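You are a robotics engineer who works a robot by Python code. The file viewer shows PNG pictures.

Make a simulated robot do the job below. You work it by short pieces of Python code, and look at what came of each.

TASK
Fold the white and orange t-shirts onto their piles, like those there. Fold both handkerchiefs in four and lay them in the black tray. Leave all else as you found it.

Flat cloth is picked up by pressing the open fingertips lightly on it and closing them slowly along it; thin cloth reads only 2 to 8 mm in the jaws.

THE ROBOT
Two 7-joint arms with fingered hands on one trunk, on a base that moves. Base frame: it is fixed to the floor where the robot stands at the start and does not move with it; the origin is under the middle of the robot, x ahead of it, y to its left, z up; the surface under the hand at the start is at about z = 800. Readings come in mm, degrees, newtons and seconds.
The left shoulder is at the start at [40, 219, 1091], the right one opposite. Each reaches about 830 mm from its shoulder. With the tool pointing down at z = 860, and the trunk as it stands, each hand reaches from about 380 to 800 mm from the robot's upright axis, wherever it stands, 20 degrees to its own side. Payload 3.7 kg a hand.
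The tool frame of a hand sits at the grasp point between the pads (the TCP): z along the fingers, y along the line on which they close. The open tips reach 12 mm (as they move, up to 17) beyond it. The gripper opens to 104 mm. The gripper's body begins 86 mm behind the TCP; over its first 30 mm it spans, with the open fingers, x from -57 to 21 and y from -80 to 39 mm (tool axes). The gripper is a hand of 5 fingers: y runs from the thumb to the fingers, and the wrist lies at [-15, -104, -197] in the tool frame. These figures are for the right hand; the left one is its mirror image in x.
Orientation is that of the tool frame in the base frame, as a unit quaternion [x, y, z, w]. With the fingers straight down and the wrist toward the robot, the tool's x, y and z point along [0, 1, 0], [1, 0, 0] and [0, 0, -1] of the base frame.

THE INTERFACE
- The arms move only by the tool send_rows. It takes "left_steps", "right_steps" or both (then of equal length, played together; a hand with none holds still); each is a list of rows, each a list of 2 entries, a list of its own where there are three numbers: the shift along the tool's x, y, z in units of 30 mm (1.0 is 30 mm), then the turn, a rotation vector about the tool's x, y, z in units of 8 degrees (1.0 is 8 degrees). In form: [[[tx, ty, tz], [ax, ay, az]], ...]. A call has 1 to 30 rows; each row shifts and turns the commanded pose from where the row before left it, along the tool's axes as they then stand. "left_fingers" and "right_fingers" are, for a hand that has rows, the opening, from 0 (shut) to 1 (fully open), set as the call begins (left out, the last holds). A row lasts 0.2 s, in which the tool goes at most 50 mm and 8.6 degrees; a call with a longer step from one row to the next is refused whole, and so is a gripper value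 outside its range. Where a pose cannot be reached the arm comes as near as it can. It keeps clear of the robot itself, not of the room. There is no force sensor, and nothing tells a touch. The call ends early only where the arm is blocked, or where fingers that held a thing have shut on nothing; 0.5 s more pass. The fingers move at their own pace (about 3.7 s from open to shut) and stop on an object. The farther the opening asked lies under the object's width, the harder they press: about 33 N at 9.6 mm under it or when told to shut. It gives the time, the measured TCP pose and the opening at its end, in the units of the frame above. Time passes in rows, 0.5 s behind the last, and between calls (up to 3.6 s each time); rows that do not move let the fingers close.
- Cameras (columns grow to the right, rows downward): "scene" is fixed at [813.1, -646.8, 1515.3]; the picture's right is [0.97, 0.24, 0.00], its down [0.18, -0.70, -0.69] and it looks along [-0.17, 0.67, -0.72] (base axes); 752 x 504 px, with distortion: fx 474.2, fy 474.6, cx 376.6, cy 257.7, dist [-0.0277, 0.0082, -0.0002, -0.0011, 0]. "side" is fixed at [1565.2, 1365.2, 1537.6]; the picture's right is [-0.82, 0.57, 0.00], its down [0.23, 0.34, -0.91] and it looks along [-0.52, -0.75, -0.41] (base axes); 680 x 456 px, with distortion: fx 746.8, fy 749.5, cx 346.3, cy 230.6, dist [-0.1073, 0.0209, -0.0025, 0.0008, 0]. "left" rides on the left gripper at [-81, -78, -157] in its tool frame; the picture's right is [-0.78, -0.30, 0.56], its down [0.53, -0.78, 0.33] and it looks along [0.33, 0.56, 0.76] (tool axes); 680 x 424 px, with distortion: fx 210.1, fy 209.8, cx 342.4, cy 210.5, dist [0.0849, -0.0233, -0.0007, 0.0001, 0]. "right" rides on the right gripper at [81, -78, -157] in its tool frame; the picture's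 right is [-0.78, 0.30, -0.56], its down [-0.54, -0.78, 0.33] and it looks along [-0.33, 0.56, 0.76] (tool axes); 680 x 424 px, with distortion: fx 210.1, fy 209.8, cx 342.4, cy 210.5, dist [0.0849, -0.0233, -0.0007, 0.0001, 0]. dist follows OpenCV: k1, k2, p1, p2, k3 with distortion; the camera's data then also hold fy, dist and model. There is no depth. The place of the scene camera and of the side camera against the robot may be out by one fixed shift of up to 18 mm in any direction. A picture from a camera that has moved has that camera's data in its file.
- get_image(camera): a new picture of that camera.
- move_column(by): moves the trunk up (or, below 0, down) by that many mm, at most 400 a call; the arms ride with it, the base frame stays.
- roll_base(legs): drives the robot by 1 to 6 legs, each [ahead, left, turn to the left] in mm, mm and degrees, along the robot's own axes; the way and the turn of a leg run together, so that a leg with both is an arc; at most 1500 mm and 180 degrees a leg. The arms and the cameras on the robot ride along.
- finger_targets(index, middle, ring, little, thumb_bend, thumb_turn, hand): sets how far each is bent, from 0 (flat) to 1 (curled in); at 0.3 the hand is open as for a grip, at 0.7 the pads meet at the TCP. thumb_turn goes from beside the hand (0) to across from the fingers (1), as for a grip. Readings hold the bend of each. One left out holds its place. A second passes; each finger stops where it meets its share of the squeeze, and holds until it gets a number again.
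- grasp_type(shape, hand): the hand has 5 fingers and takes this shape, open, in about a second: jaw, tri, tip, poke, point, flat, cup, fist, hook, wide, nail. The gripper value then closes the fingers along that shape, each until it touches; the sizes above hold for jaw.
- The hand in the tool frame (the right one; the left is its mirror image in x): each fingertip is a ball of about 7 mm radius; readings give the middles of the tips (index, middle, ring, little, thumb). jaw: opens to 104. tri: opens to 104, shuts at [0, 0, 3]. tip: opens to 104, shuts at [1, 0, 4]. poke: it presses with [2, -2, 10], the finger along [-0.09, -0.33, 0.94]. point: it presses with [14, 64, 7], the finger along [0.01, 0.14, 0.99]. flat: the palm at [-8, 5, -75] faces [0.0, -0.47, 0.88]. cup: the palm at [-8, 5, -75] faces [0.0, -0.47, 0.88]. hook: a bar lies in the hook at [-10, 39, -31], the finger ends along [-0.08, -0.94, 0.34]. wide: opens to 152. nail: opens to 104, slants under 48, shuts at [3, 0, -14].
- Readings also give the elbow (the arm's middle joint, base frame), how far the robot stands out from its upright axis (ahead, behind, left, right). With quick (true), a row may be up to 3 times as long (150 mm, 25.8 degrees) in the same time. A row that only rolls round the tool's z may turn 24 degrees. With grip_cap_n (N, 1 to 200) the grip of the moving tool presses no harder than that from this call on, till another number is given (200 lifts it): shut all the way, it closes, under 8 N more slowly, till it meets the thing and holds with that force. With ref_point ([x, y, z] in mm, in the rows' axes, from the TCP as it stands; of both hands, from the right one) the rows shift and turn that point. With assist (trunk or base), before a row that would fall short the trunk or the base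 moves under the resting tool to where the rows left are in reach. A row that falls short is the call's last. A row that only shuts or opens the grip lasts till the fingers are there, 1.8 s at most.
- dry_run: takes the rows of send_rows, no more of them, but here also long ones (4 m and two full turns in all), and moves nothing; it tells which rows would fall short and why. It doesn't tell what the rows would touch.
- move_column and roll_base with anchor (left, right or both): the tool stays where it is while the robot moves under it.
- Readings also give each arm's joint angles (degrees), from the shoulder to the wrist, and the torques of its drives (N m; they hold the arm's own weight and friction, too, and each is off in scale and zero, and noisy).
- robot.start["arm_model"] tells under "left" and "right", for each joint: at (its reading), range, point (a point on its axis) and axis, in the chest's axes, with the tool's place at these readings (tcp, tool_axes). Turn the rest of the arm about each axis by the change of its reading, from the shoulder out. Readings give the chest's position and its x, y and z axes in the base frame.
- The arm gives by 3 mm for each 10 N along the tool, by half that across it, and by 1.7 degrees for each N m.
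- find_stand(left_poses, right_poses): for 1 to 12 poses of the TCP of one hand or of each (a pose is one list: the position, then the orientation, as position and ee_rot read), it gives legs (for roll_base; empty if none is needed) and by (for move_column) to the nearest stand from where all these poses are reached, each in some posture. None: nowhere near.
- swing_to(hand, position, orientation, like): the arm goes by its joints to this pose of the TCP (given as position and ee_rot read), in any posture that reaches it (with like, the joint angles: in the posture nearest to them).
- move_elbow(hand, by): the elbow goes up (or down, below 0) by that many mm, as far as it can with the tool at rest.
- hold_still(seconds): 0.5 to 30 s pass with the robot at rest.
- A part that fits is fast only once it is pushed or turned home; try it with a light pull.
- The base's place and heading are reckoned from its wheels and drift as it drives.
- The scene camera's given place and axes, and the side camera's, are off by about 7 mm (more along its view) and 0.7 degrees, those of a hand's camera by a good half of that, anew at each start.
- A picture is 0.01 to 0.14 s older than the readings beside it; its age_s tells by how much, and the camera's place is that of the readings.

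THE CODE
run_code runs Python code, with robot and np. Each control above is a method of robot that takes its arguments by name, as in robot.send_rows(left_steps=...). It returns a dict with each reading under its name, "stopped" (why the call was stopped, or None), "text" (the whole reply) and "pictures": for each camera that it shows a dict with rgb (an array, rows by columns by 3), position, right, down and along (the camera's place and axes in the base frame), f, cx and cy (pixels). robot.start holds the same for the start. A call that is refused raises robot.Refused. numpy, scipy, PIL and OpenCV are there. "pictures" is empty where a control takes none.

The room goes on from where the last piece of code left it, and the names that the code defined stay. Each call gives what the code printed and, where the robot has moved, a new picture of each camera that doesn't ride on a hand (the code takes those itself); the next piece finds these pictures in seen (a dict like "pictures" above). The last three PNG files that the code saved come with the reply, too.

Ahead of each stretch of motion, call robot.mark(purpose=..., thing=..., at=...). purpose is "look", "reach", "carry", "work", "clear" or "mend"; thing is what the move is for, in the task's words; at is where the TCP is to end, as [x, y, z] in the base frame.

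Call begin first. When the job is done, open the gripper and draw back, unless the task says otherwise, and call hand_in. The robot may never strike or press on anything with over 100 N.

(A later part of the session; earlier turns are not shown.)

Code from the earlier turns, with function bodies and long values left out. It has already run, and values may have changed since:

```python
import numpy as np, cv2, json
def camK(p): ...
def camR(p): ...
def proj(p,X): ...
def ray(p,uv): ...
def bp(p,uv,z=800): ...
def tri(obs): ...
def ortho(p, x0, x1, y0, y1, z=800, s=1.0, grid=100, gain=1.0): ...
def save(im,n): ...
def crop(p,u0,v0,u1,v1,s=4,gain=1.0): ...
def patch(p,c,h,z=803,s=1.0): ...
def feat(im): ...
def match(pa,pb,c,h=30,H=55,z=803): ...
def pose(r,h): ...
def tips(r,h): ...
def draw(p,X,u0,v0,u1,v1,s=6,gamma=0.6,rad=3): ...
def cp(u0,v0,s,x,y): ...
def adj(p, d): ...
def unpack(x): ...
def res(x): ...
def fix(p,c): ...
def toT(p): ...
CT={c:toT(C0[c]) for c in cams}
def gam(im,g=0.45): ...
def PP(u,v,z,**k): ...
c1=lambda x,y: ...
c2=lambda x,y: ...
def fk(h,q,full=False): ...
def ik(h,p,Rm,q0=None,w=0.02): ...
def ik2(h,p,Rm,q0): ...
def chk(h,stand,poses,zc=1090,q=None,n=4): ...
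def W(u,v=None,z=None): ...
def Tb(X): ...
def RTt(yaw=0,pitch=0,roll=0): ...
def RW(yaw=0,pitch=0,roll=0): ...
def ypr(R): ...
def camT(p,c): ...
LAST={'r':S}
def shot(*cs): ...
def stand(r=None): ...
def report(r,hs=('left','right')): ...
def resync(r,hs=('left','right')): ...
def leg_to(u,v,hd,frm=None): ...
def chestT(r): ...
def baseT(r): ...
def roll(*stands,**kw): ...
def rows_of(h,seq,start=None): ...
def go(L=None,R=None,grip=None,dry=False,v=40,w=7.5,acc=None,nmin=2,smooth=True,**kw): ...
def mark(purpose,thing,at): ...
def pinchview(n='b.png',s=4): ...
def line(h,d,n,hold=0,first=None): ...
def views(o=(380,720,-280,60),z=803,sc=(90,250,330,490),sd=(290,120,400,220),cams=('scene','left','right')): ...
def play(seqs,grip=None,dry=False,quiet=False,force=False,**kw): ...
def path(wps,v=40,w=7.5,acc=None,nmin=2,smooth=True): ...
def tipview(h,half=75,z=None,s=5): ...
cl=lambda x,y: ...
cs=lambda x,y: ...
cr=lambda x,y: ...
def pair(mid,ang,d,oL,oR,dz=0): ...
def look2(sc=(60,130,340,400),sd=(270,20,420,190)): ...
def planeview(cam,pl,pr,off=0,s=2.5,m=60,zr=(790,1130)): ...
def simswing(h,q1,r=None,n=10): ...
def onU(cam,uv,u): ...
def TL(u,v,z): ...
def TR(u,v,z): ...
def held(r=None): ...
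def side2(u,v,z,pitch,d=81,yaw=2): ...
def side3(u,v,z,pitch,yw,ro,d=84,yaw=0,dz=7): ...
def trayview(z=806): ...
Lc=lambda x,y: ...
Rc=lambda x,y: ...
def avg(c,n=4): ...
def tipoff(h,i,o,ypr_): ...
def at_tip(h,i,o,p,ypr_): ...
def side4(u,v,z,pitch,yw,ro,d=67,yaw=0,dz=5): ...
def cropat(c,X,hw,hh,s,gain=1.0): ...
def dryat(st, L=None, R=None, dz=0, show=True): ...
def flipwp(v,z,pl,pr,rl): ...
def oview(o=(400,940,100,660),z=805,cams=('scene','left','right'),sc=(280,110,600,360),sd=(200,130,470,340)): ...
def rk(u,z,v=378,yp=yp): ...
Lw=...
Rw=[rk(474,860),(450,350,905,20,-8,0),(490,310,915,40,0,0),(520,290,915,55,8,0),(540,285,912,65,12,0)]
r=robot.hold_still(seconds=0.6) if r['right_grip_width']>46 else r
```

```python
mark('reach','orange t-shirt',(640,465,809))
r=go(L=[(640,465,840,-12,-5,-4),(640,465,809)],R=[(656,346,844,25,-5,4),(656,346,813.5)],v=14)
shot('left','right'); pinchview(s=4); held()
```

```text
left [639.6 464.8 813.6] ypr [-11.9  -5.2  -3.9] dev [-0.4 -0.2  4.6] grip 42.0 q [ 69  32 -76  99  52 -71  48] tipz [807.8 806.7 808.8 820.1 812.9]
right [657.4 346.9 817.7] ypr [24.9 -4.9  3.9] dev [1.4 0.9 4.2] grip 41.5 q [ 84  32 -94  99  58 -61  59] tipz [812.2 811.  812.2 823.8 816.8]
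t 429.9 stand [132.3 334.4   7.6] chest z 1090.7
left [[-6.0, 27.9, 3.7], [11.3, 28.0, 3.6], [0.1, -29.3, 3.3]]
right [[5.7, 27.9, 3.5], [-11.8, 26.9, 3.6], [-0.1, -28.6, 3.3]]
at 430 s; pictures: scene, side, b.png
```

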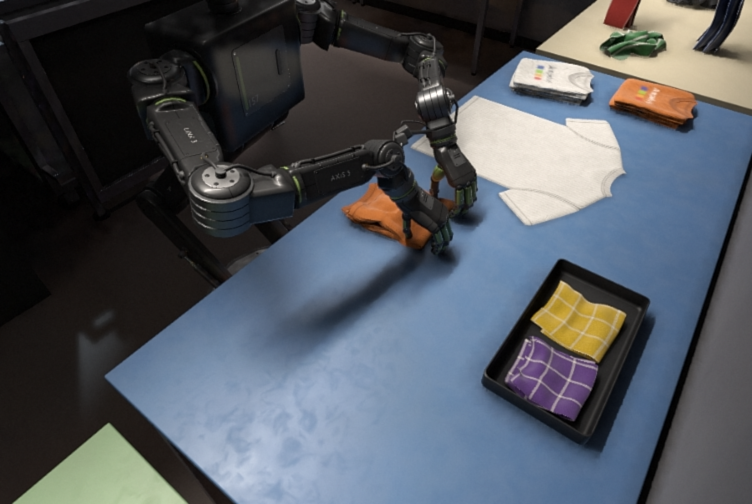

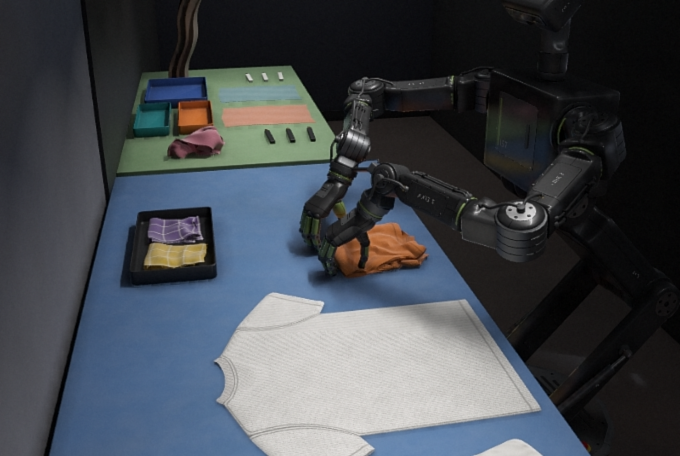

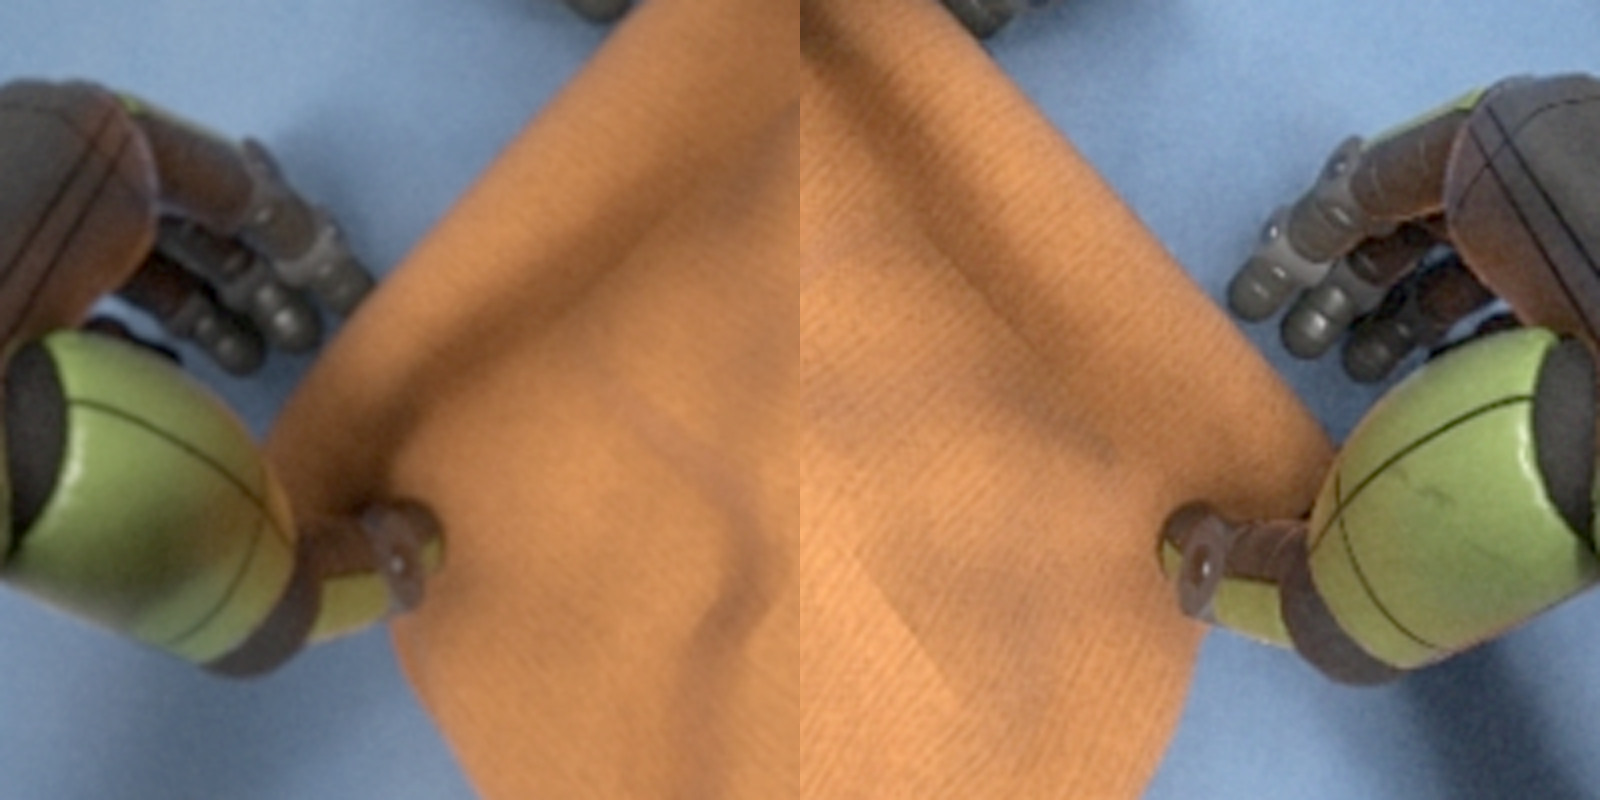

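```python
mark('reach','orange t-shirt',(630,467,809))
r=play({'left':line('left',(-10,2,0),8,hold=3),'right':line('right',(-9,-4,0),8,hold=3)},grip=0); held()
mark('carry','orange t-shirt',(622,466,868))
r=go(L=[(629,467,835,-12,-3,-4),(620,466,872,-12,3,-4)],R=[(646,342,840,25,-3,4),(637,341,877,25,3,4)],v=16); held()
shot('scene','side','left','right'); pinchview(s=4)
save(gam(np.hstack([crop(CT['scene'],310,130,510,290,s=4.5),crop(CT['side'],280,170,460,314,s=5)]),0.8),'a.png')
```

```text
left [628.9 465.7 814.5] ypr [-11.9  -5.   -4. ] dev [-1.1 -1.3  5.5] grip 0.0 q [ 69  33 -75 102  52 -71  50] tipz [810.6 809.9 812.7 824.4 813.7]
right [647.1 344.1 818. ] ypr [25.1 -5.   4.2] dev [0.1 2.1 4.5] grip 0.0 q [ 85  34 -95 102  58 -61  61] tipz [814.3 812.  816.3 827.4 817.2]
t 432.6 stand [132.3 334.4   7.6] chest z 1089.6
left [[-6.3, 1.4, 4.2], [10.9, 0.7, 3.8], [-1.9, -16.7, 2.4]]
right [[7.5, 1.9, 4.1], [-12.0, 1.9, 5.0], [1.0, -16.1, 2.3]]
left [618.5 465.5 873.3] ypr [-11.9   2.8  -3.8] dev [-1.5 -0.5  1.3] grip 0.0 q [ 72  37 -73 112  49 -74  55] tipz [870.7 868.8 871.6 883.6 870.5]
right [637.7 341.6 876.9] ypr [24.5  3.1  3.9] dev [ 0.7  0.6 -0.1] grip 0.0 q [ 88  38 -92 112  53 -65  67] tipz [873.4 872.  875.2 886.8 873.3]
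t 434.5 stand [132.3 334.4   7.6] chest z 1091.0
left [[-6.1, 3.1, 3.2], [10.9, 0.7, 3.8], [-1.3, -14.5, 2.2]]
right [[7.5, 1.9, 4.1], [-10.8, 2.0, 4.3], [1.0, -14.7, 2.9]]
at 435 s; pictures: scene, side, b.png, a.png
```

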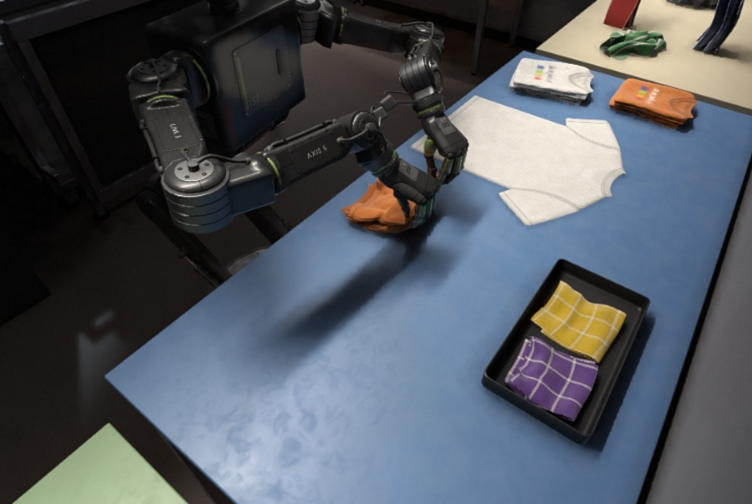

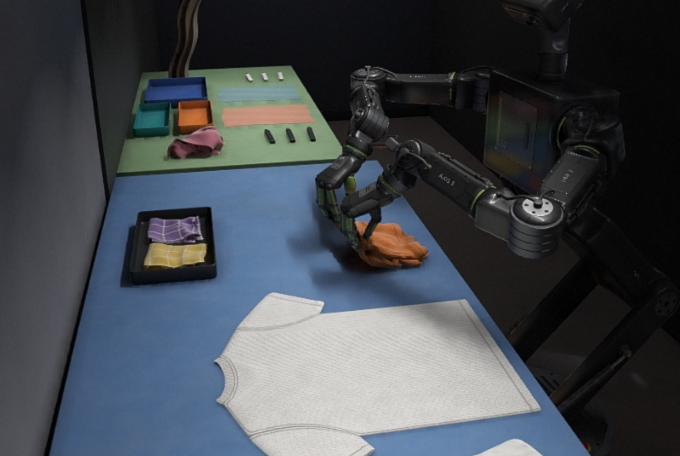

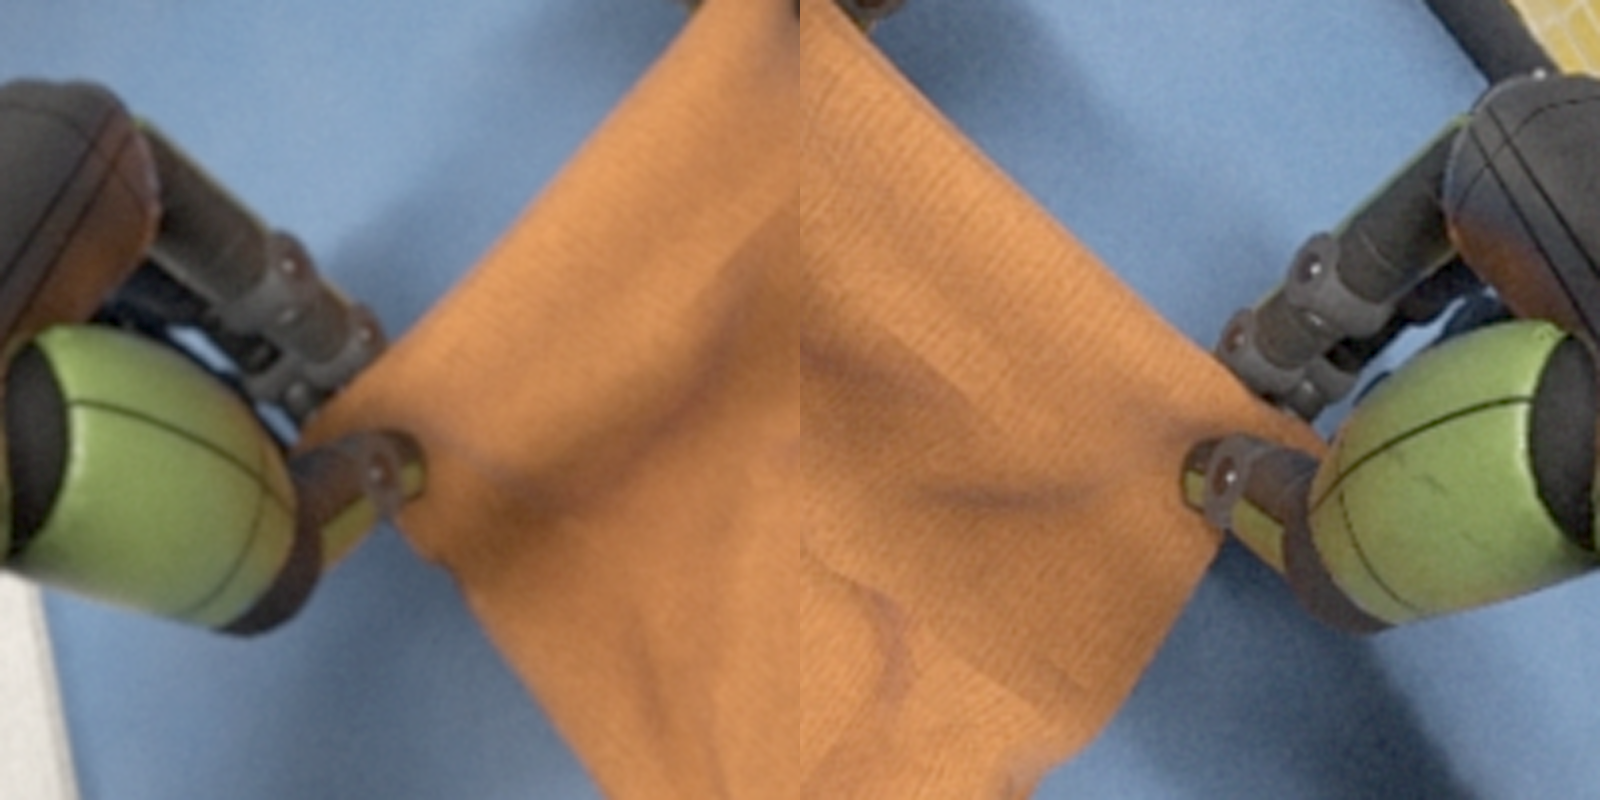

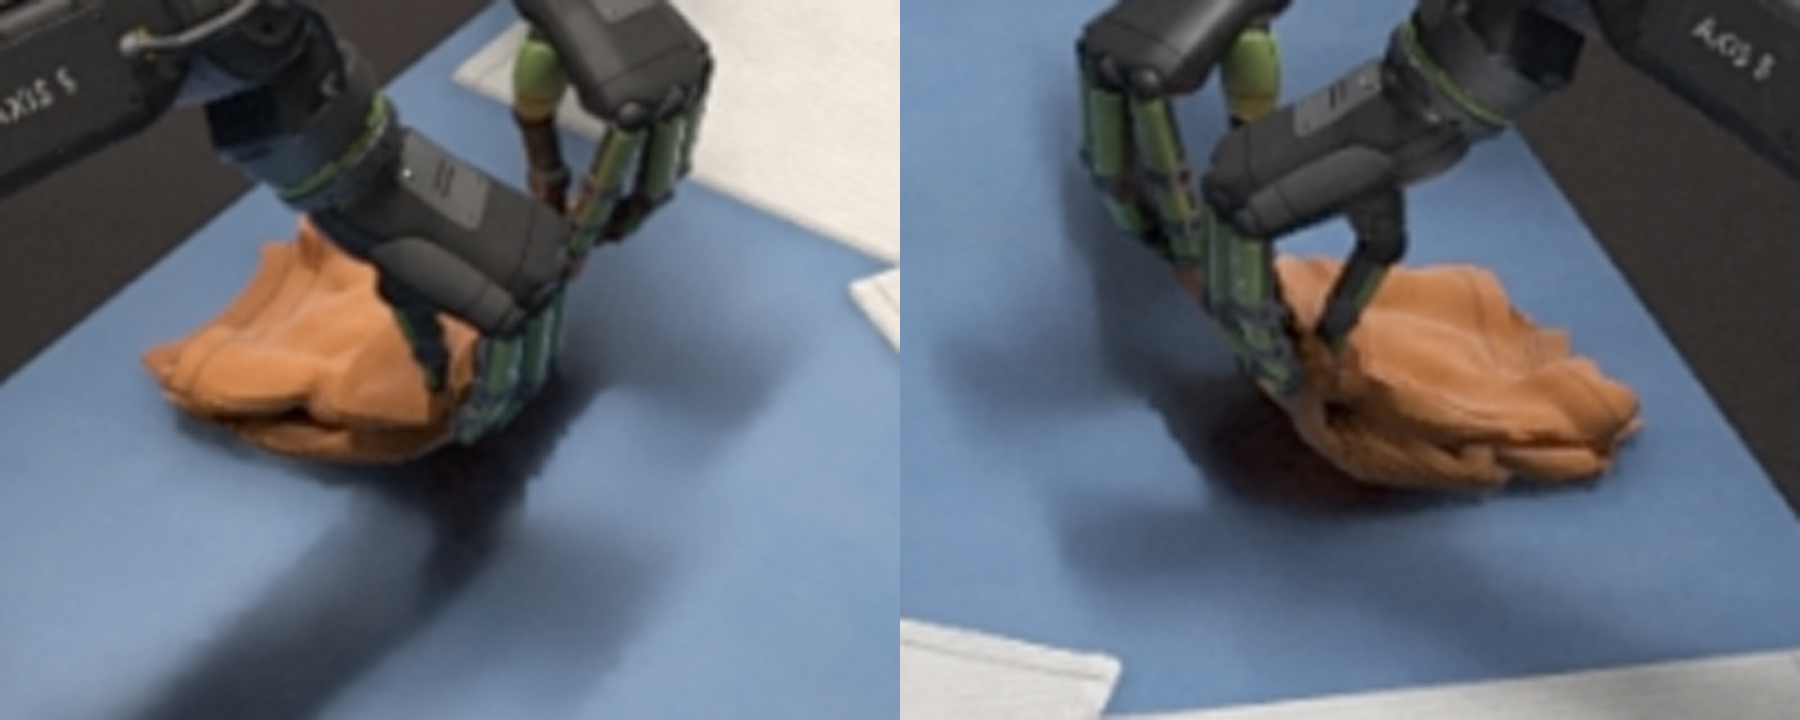

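```python
def sp(u,v,z,pitch,yaw,d,yw,ro,dz=4.5): return side3(u,v,z,pitch,yw,ro,d,yaw,dz)
wp=[sp(625,403,960,10,7,126,16,4),sp(660,407,1100,18,7.5,127,14,4)]
mark('carry','orange t-shirt',wp[-1][0])
r=go(L=[w[0] for w in wp],R=[w[1] for w in wp],v=26); held()
shot('scene','side','left','right'); pinchview(s=3)
save(gam(np.hstack([crop(CT['scene'],320,60,540,280,s=4),crop(CT['side'],250,90,410,266,s=5)]),0.7),'a.png')
```

```text
left [ 650.2  469.5 1099.3] ypr [-6.7 17.9 -4. ] dev [-1.5 -0.4  1.5] grip 0.0 q [ 92  33 -60 108  57 -85  55] tipz [1096.7 1094.6 1097.5 1109.2 1093.2]
right [ 668.3  345.2 1102.4] ypr [21.4 18.2  4. ] dev [-0.   1.2  0.2] grip 0.0 q [108  37 -80 108  64 -73  63] tipz [1100.2 1096.  1100.4 1112.2 1094.7]
t 437.3 stand [132.3 334.4   7.6] chest z 1089.9
left [[-6.7, 3.2, 4.2], [11.2, 1.0, 4.5], [-2.5, -14.1, 2.0]]
right [[6.8, 2.5, 3.6], [-11.5, 2.8, 6.9], [0.7, -13.8, 3.6]]
at 438 s; pictures: scene, side, b.png, a.png
```

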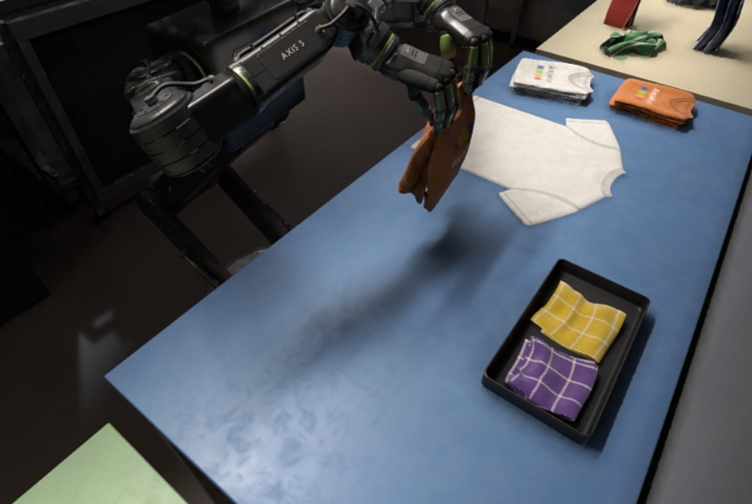

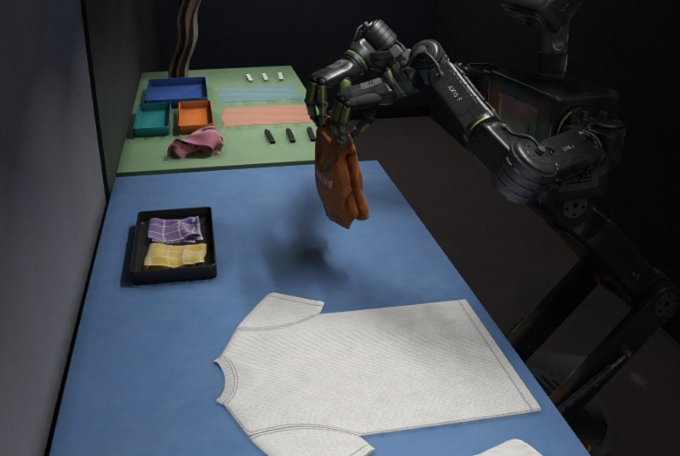

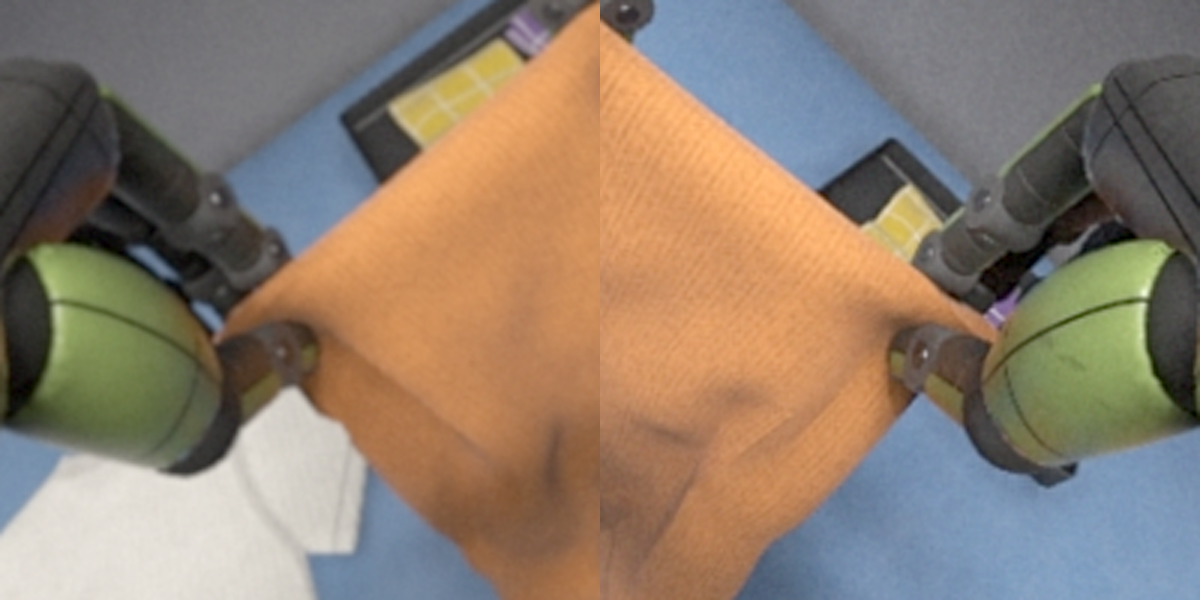

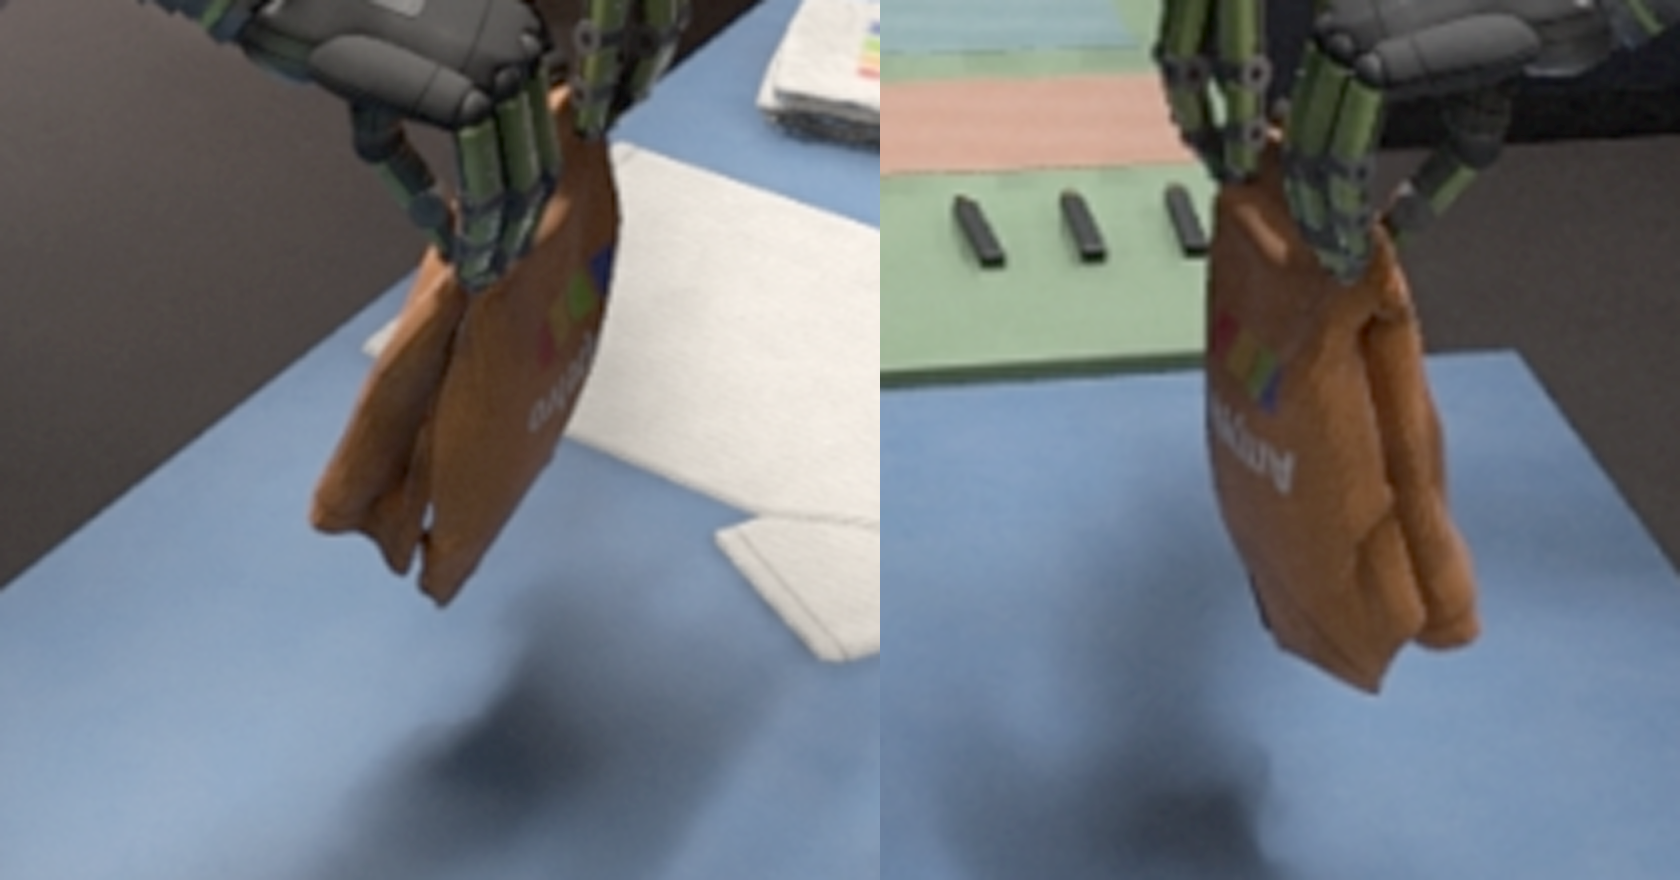

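```python
for k,(a,b) in {'-v collar tip':((442,605),(1277,645)),'+v collar tip':((552,460),(1378,692))}.items():
    X,e=tri([(CT['scene'],cp(320,60,4,*a)),(CT['side'],cp(250,90,5,b[0]-880,b[1]))]); print(k,X.round(0),np.round(e,1))
def atv(c,uv,v):
    d=ray(CT[c],uv)[0]; p=CT[c]['position']; return (p+d*(v-p[1])/d[1]).round(0)
print('hem -v',[atv('scene',cp(320,60,4,315,525),v) for v in (305,320)],'sleeve',[atv('scene',cp(320,60,4,403,573),v) for v in (320,350)])
print('hem +v',[atv('side',cp(250,90,5,1470-880,640),v) for v in (450,470)])
save(gam(cv2.resize(np.vstack([CT['left']['rgb'],CT['right']['rgb']]),None,fx=1.4,fy=1.4,interpolation=cv2.INTER_CUBIC),0.8),'b.png')
wp=[sp(900,1257,1100,20,1,127,14,4),sp(1050,1257,1060,32,1,127,14,4),sp(1000,1257,1020,30,1,127,14,4),sp(900,1257,980,25,1,127,14,4),sp(810,1257,870,35,1,127,14,4),sp(750,1257,880,35,1,127,14,4)]
for st in [(305,1065,10),(305,1065,16),(290,1080,12)]: dryat(st,L=[w[0] for w in wp],R=[w[1] for w in wp])
```

```text
-v collar tip [657. 359. 881.] [0.5 0.5]
+v collar tip [643. 476. 903.] [9.1 9.1]
hem -v [array([613., 305., 945.]), array([603., 320., 930.])] sleeve [array([655., 320., 926.]), array([638., 350., 897.])]
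hem +v [array([590., 450., 916.]), array([595., 470., 925.])]
(305, 1065, 10) 0 every row is in reach
(305, 1065, 16) 0 every row is in reach
(290, 1080, 12) 0 every row is in reach
at 438 s; pictures: scene, side, b.png
```

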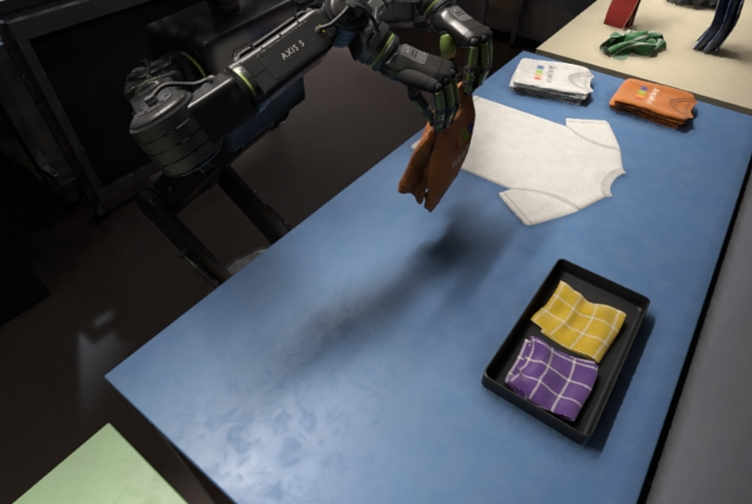

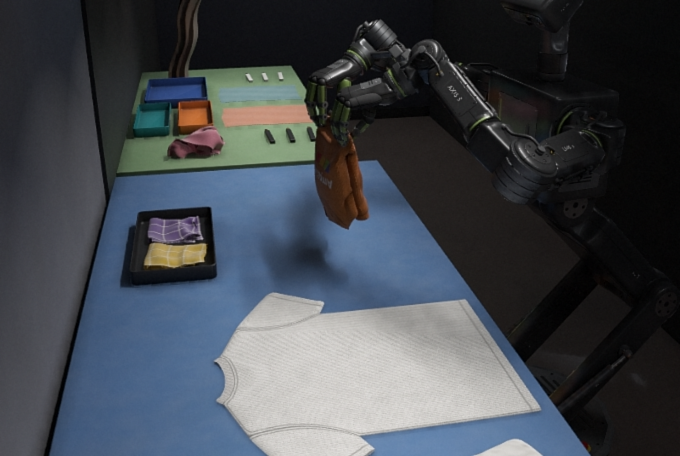

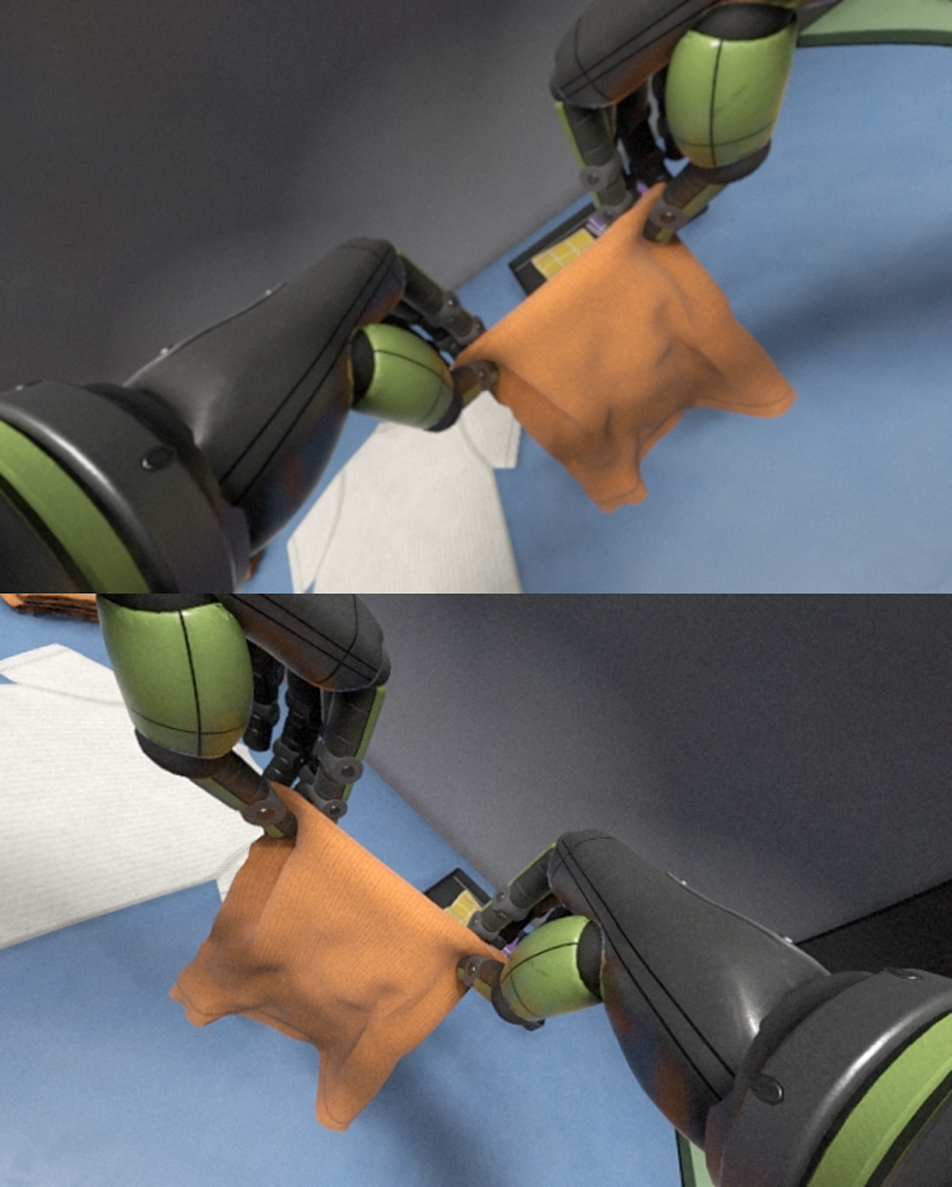

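```python
report(LAST['r']); held()
st=stand()
if abs(st[1]-334)<10:
    mark('carry','orange t-shirt',(820,1170,1100))
    roll((140,930,12),(300,1062,12)); held()
shot('scene','side','left','right')
save(gam(cv2.resize(np.vstack([CT['left']['rgb'],CT['right']['rgb']]),None,fx=1.6,fy=1.6,interpolation=cv2.INTER_CUBIC),0.8),'b.png')
save(np.hstack([ortho(CT[c],440,1100,1020,1420,z=833,s=1.35,grid=50) for c in ('scene','left','right')]),'c.png')
```

```text
left [ 650.2  469.5 1099.3] ypr [-6.7 17.9 -4. ] dev [-1.5 -0.4  1.5] grip 0.0 q [ 92  33 -60 108  57 -85  55] tipz [1096.7 1094.6 1097.5 1109.2 1093.2]
right [ 668.3  345.2 1102.4] ypr [21.4 18.2  4. ] dev [-0.   1.2  0.2] grip 0.0 q [108  37 -80 108  64 -73  63] tipz [1100.2 1096.  1100.4 1112.2 1094.7]
t 437.3 stand [132.3 334.4   7.6] chest z 1089.9
left [[-6.7, 3.2, 4.2], [11.2, 1.0, 4.5], [-2.5, -14.1, 2.0]]
right [[6.8, 2.5, 3.6], [-11.5, 2.8, 6.9], [0.7, -13.8, 3.6]]
left [ 809.2 1232.1 1099.2] ypr [-2.8 18.  -4.1] dev [0. 0. 0.] grip 0.0 q [ 92  33 -60 108  57 -85  55] tipz [1096.7 1094.5 1097.4 1109.1 1093.1]
right [ 835.9 1109.8 1101.6] ypr [25.4 18.   3.8] dev [0. 0. 0.] grip 0.0 q [108  37 -80 108  64 -74  63] tipz [1099.4 1095.2 1099.7 1111.5 1094. ]
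t 443.8 stand [ 297.9 1062.5   11.4] chest z 1089.9
left [[-6.7, 3.2, 4.2], [11.2, 1.0, 4.5], [-2.5, -14.1, 2.0]]
right [[6.8, 2.5, 3.6], [-11.5, 2.8, 6.9], [0.7, -13.8, 3.6]]
at 444 s; pictures: scene, side, b.png, c.png
```

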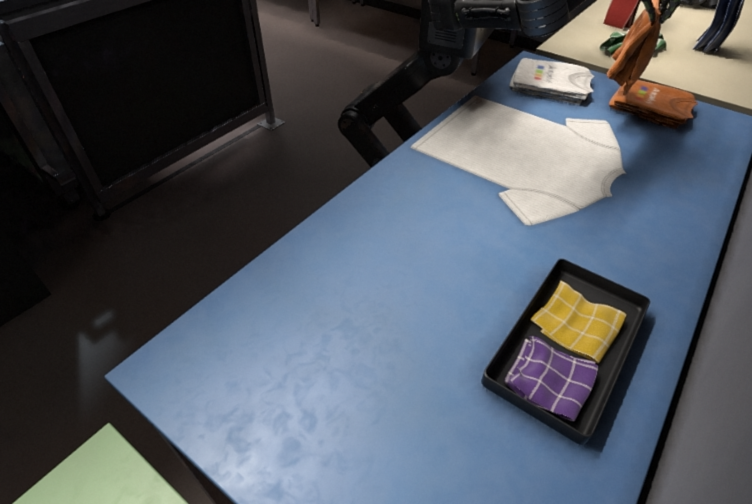

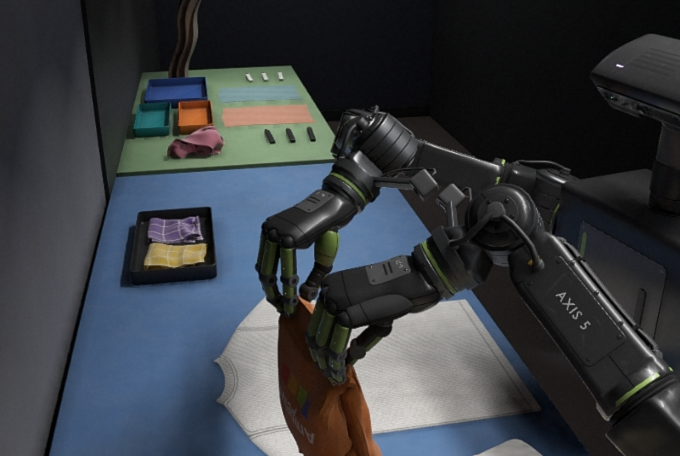

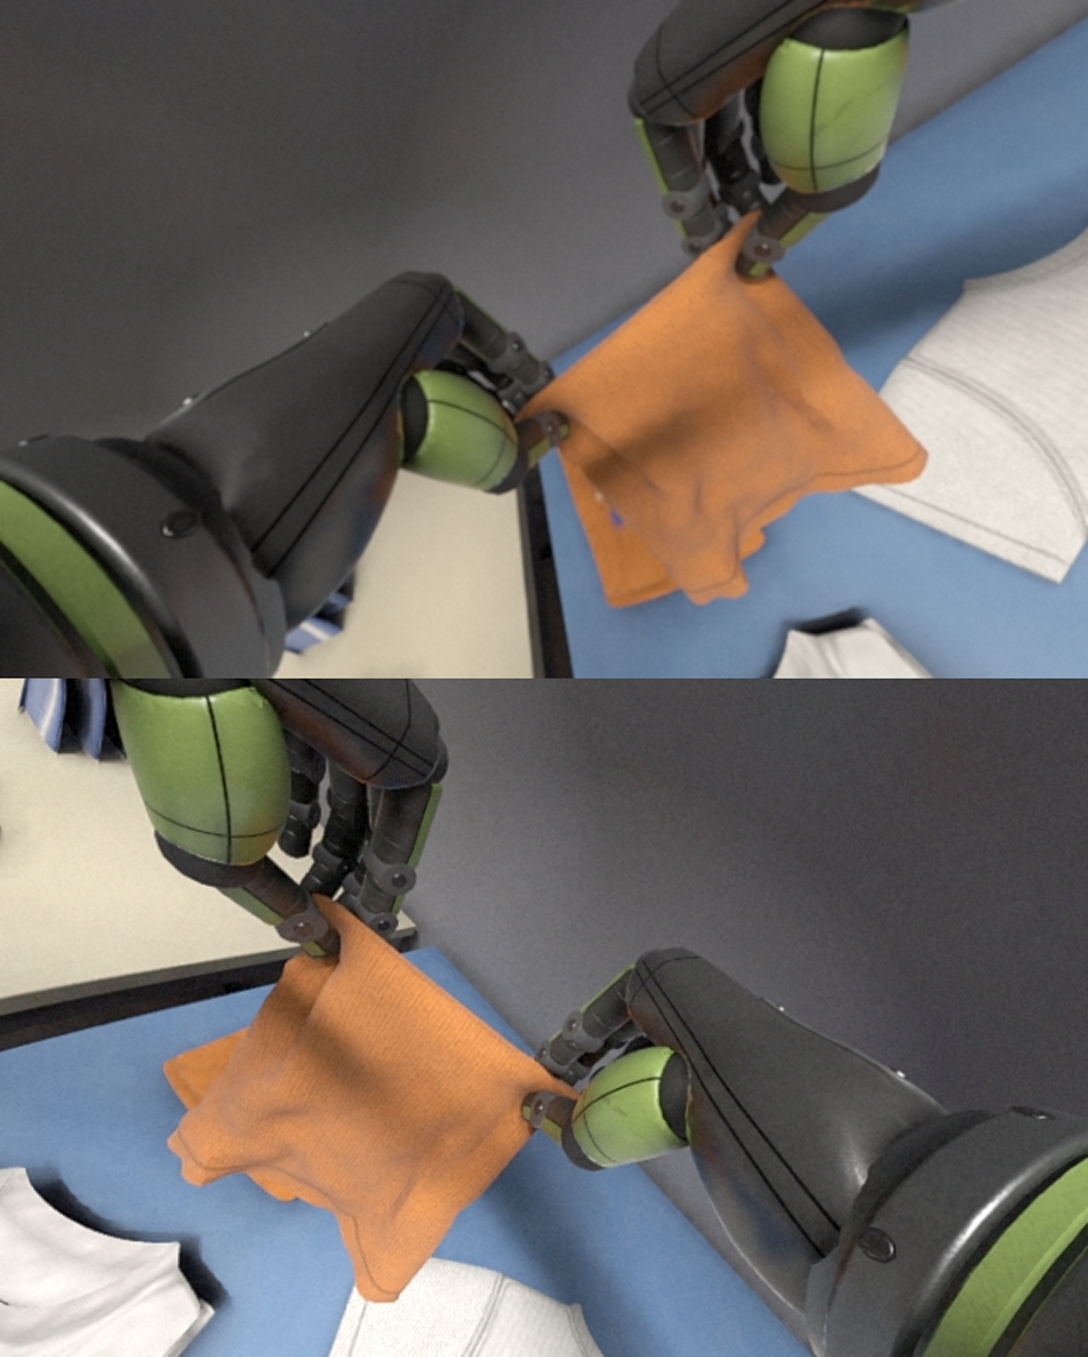

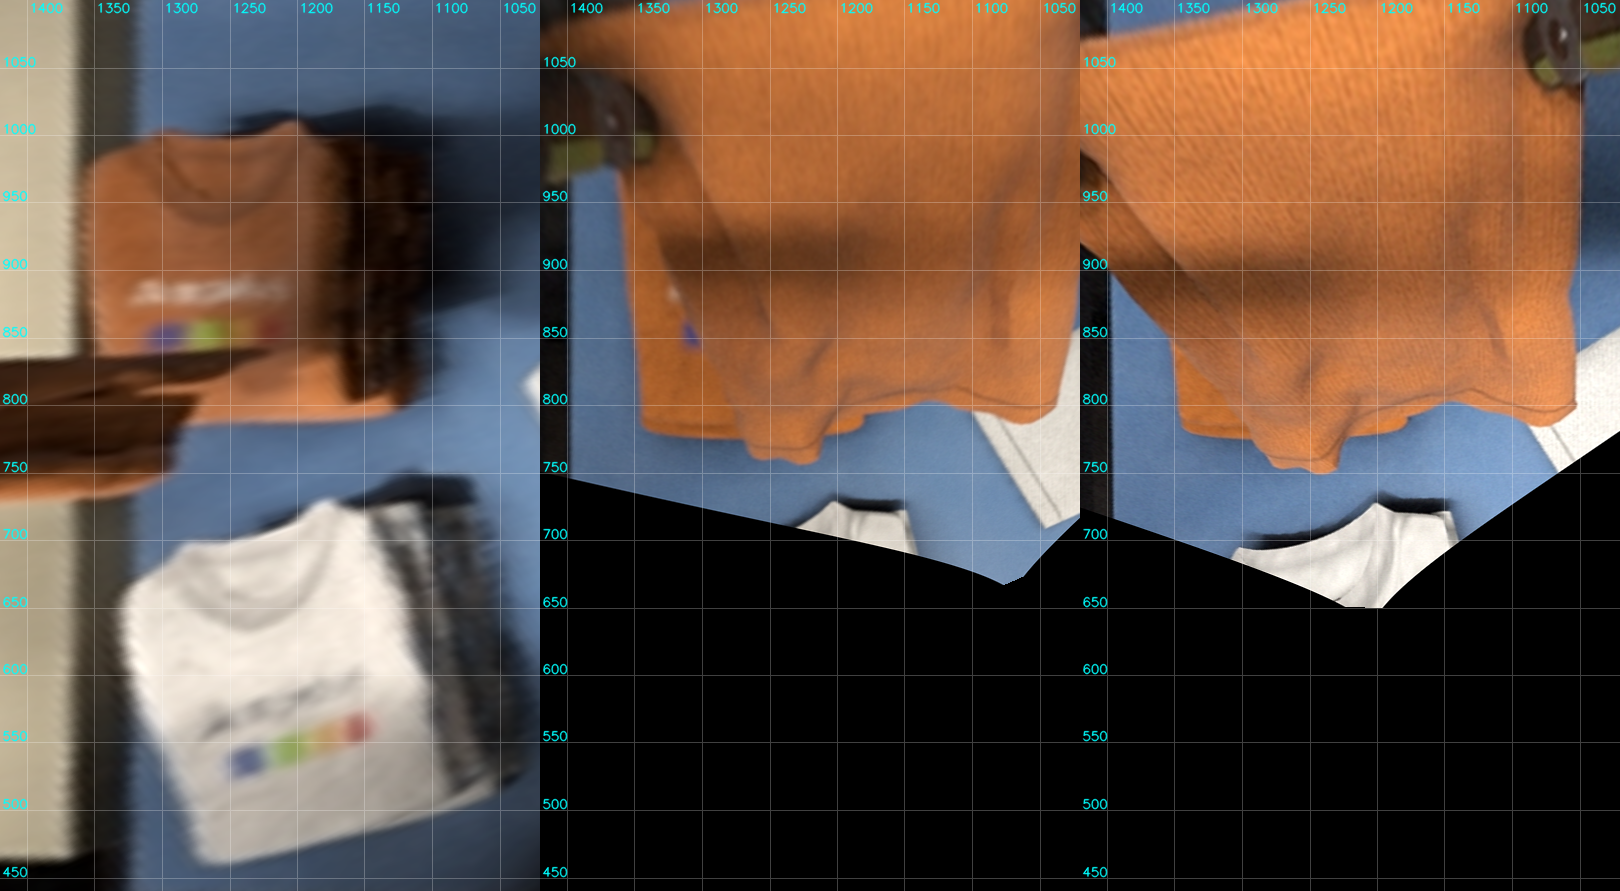

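```python
wp=[sp(1050,1260,1090,30,2,127,14,4)]
mark('carry','orange t-shirt',wp[-1][0])
r=go(L=[w[0] for w in wp],R=[w[1] for w in wp],v=28)
r=robot.hold_still(seconds=0.5)
for c in ('scene','side','left','right'): avg(c,3)
save(gam(cv2.resize(np.vstack([CT['left']['rgb'],CT['right']['rgb']]),None,fx=1.6,fy=1.6,interpolation=cv2.INTER_CUBIC),0.8),'b.png')
save(np.hstack([ortho(CT[c],740,1120,1100,1420,z=833,s=1.9,grid=50) for c in ('scene','left','right')]),'c.png')
save(gam(crop(CT['scene'],580,0,752,150,s=7),0.7),'a.png')
```

```text
left [1047.7 1323.9 1088.2] ypr [-12.   29.9  -4.1] dev [-0.1  0.4  0.5] grip 0.0 q [ 91  13 -53  36  71 -46  -8] tipz [1087.1 1084.1 1086.5 1097.4 1079.6]
right [1052.7 1197.2 1092.6] ypr [16.  29.8  3.8] dev [0.5 0.6 0.3] grip 0.0 q [101   8 -85  50  50 -49  52] tipz [1090.6 1089.1 1090.9 1101.9 1084.5]
t 447.9 stand [ 297.8 1062.4   11.4] chest z 1089.4
at 449 s; pictures: scene, side, b.png, c.png, a.png
```

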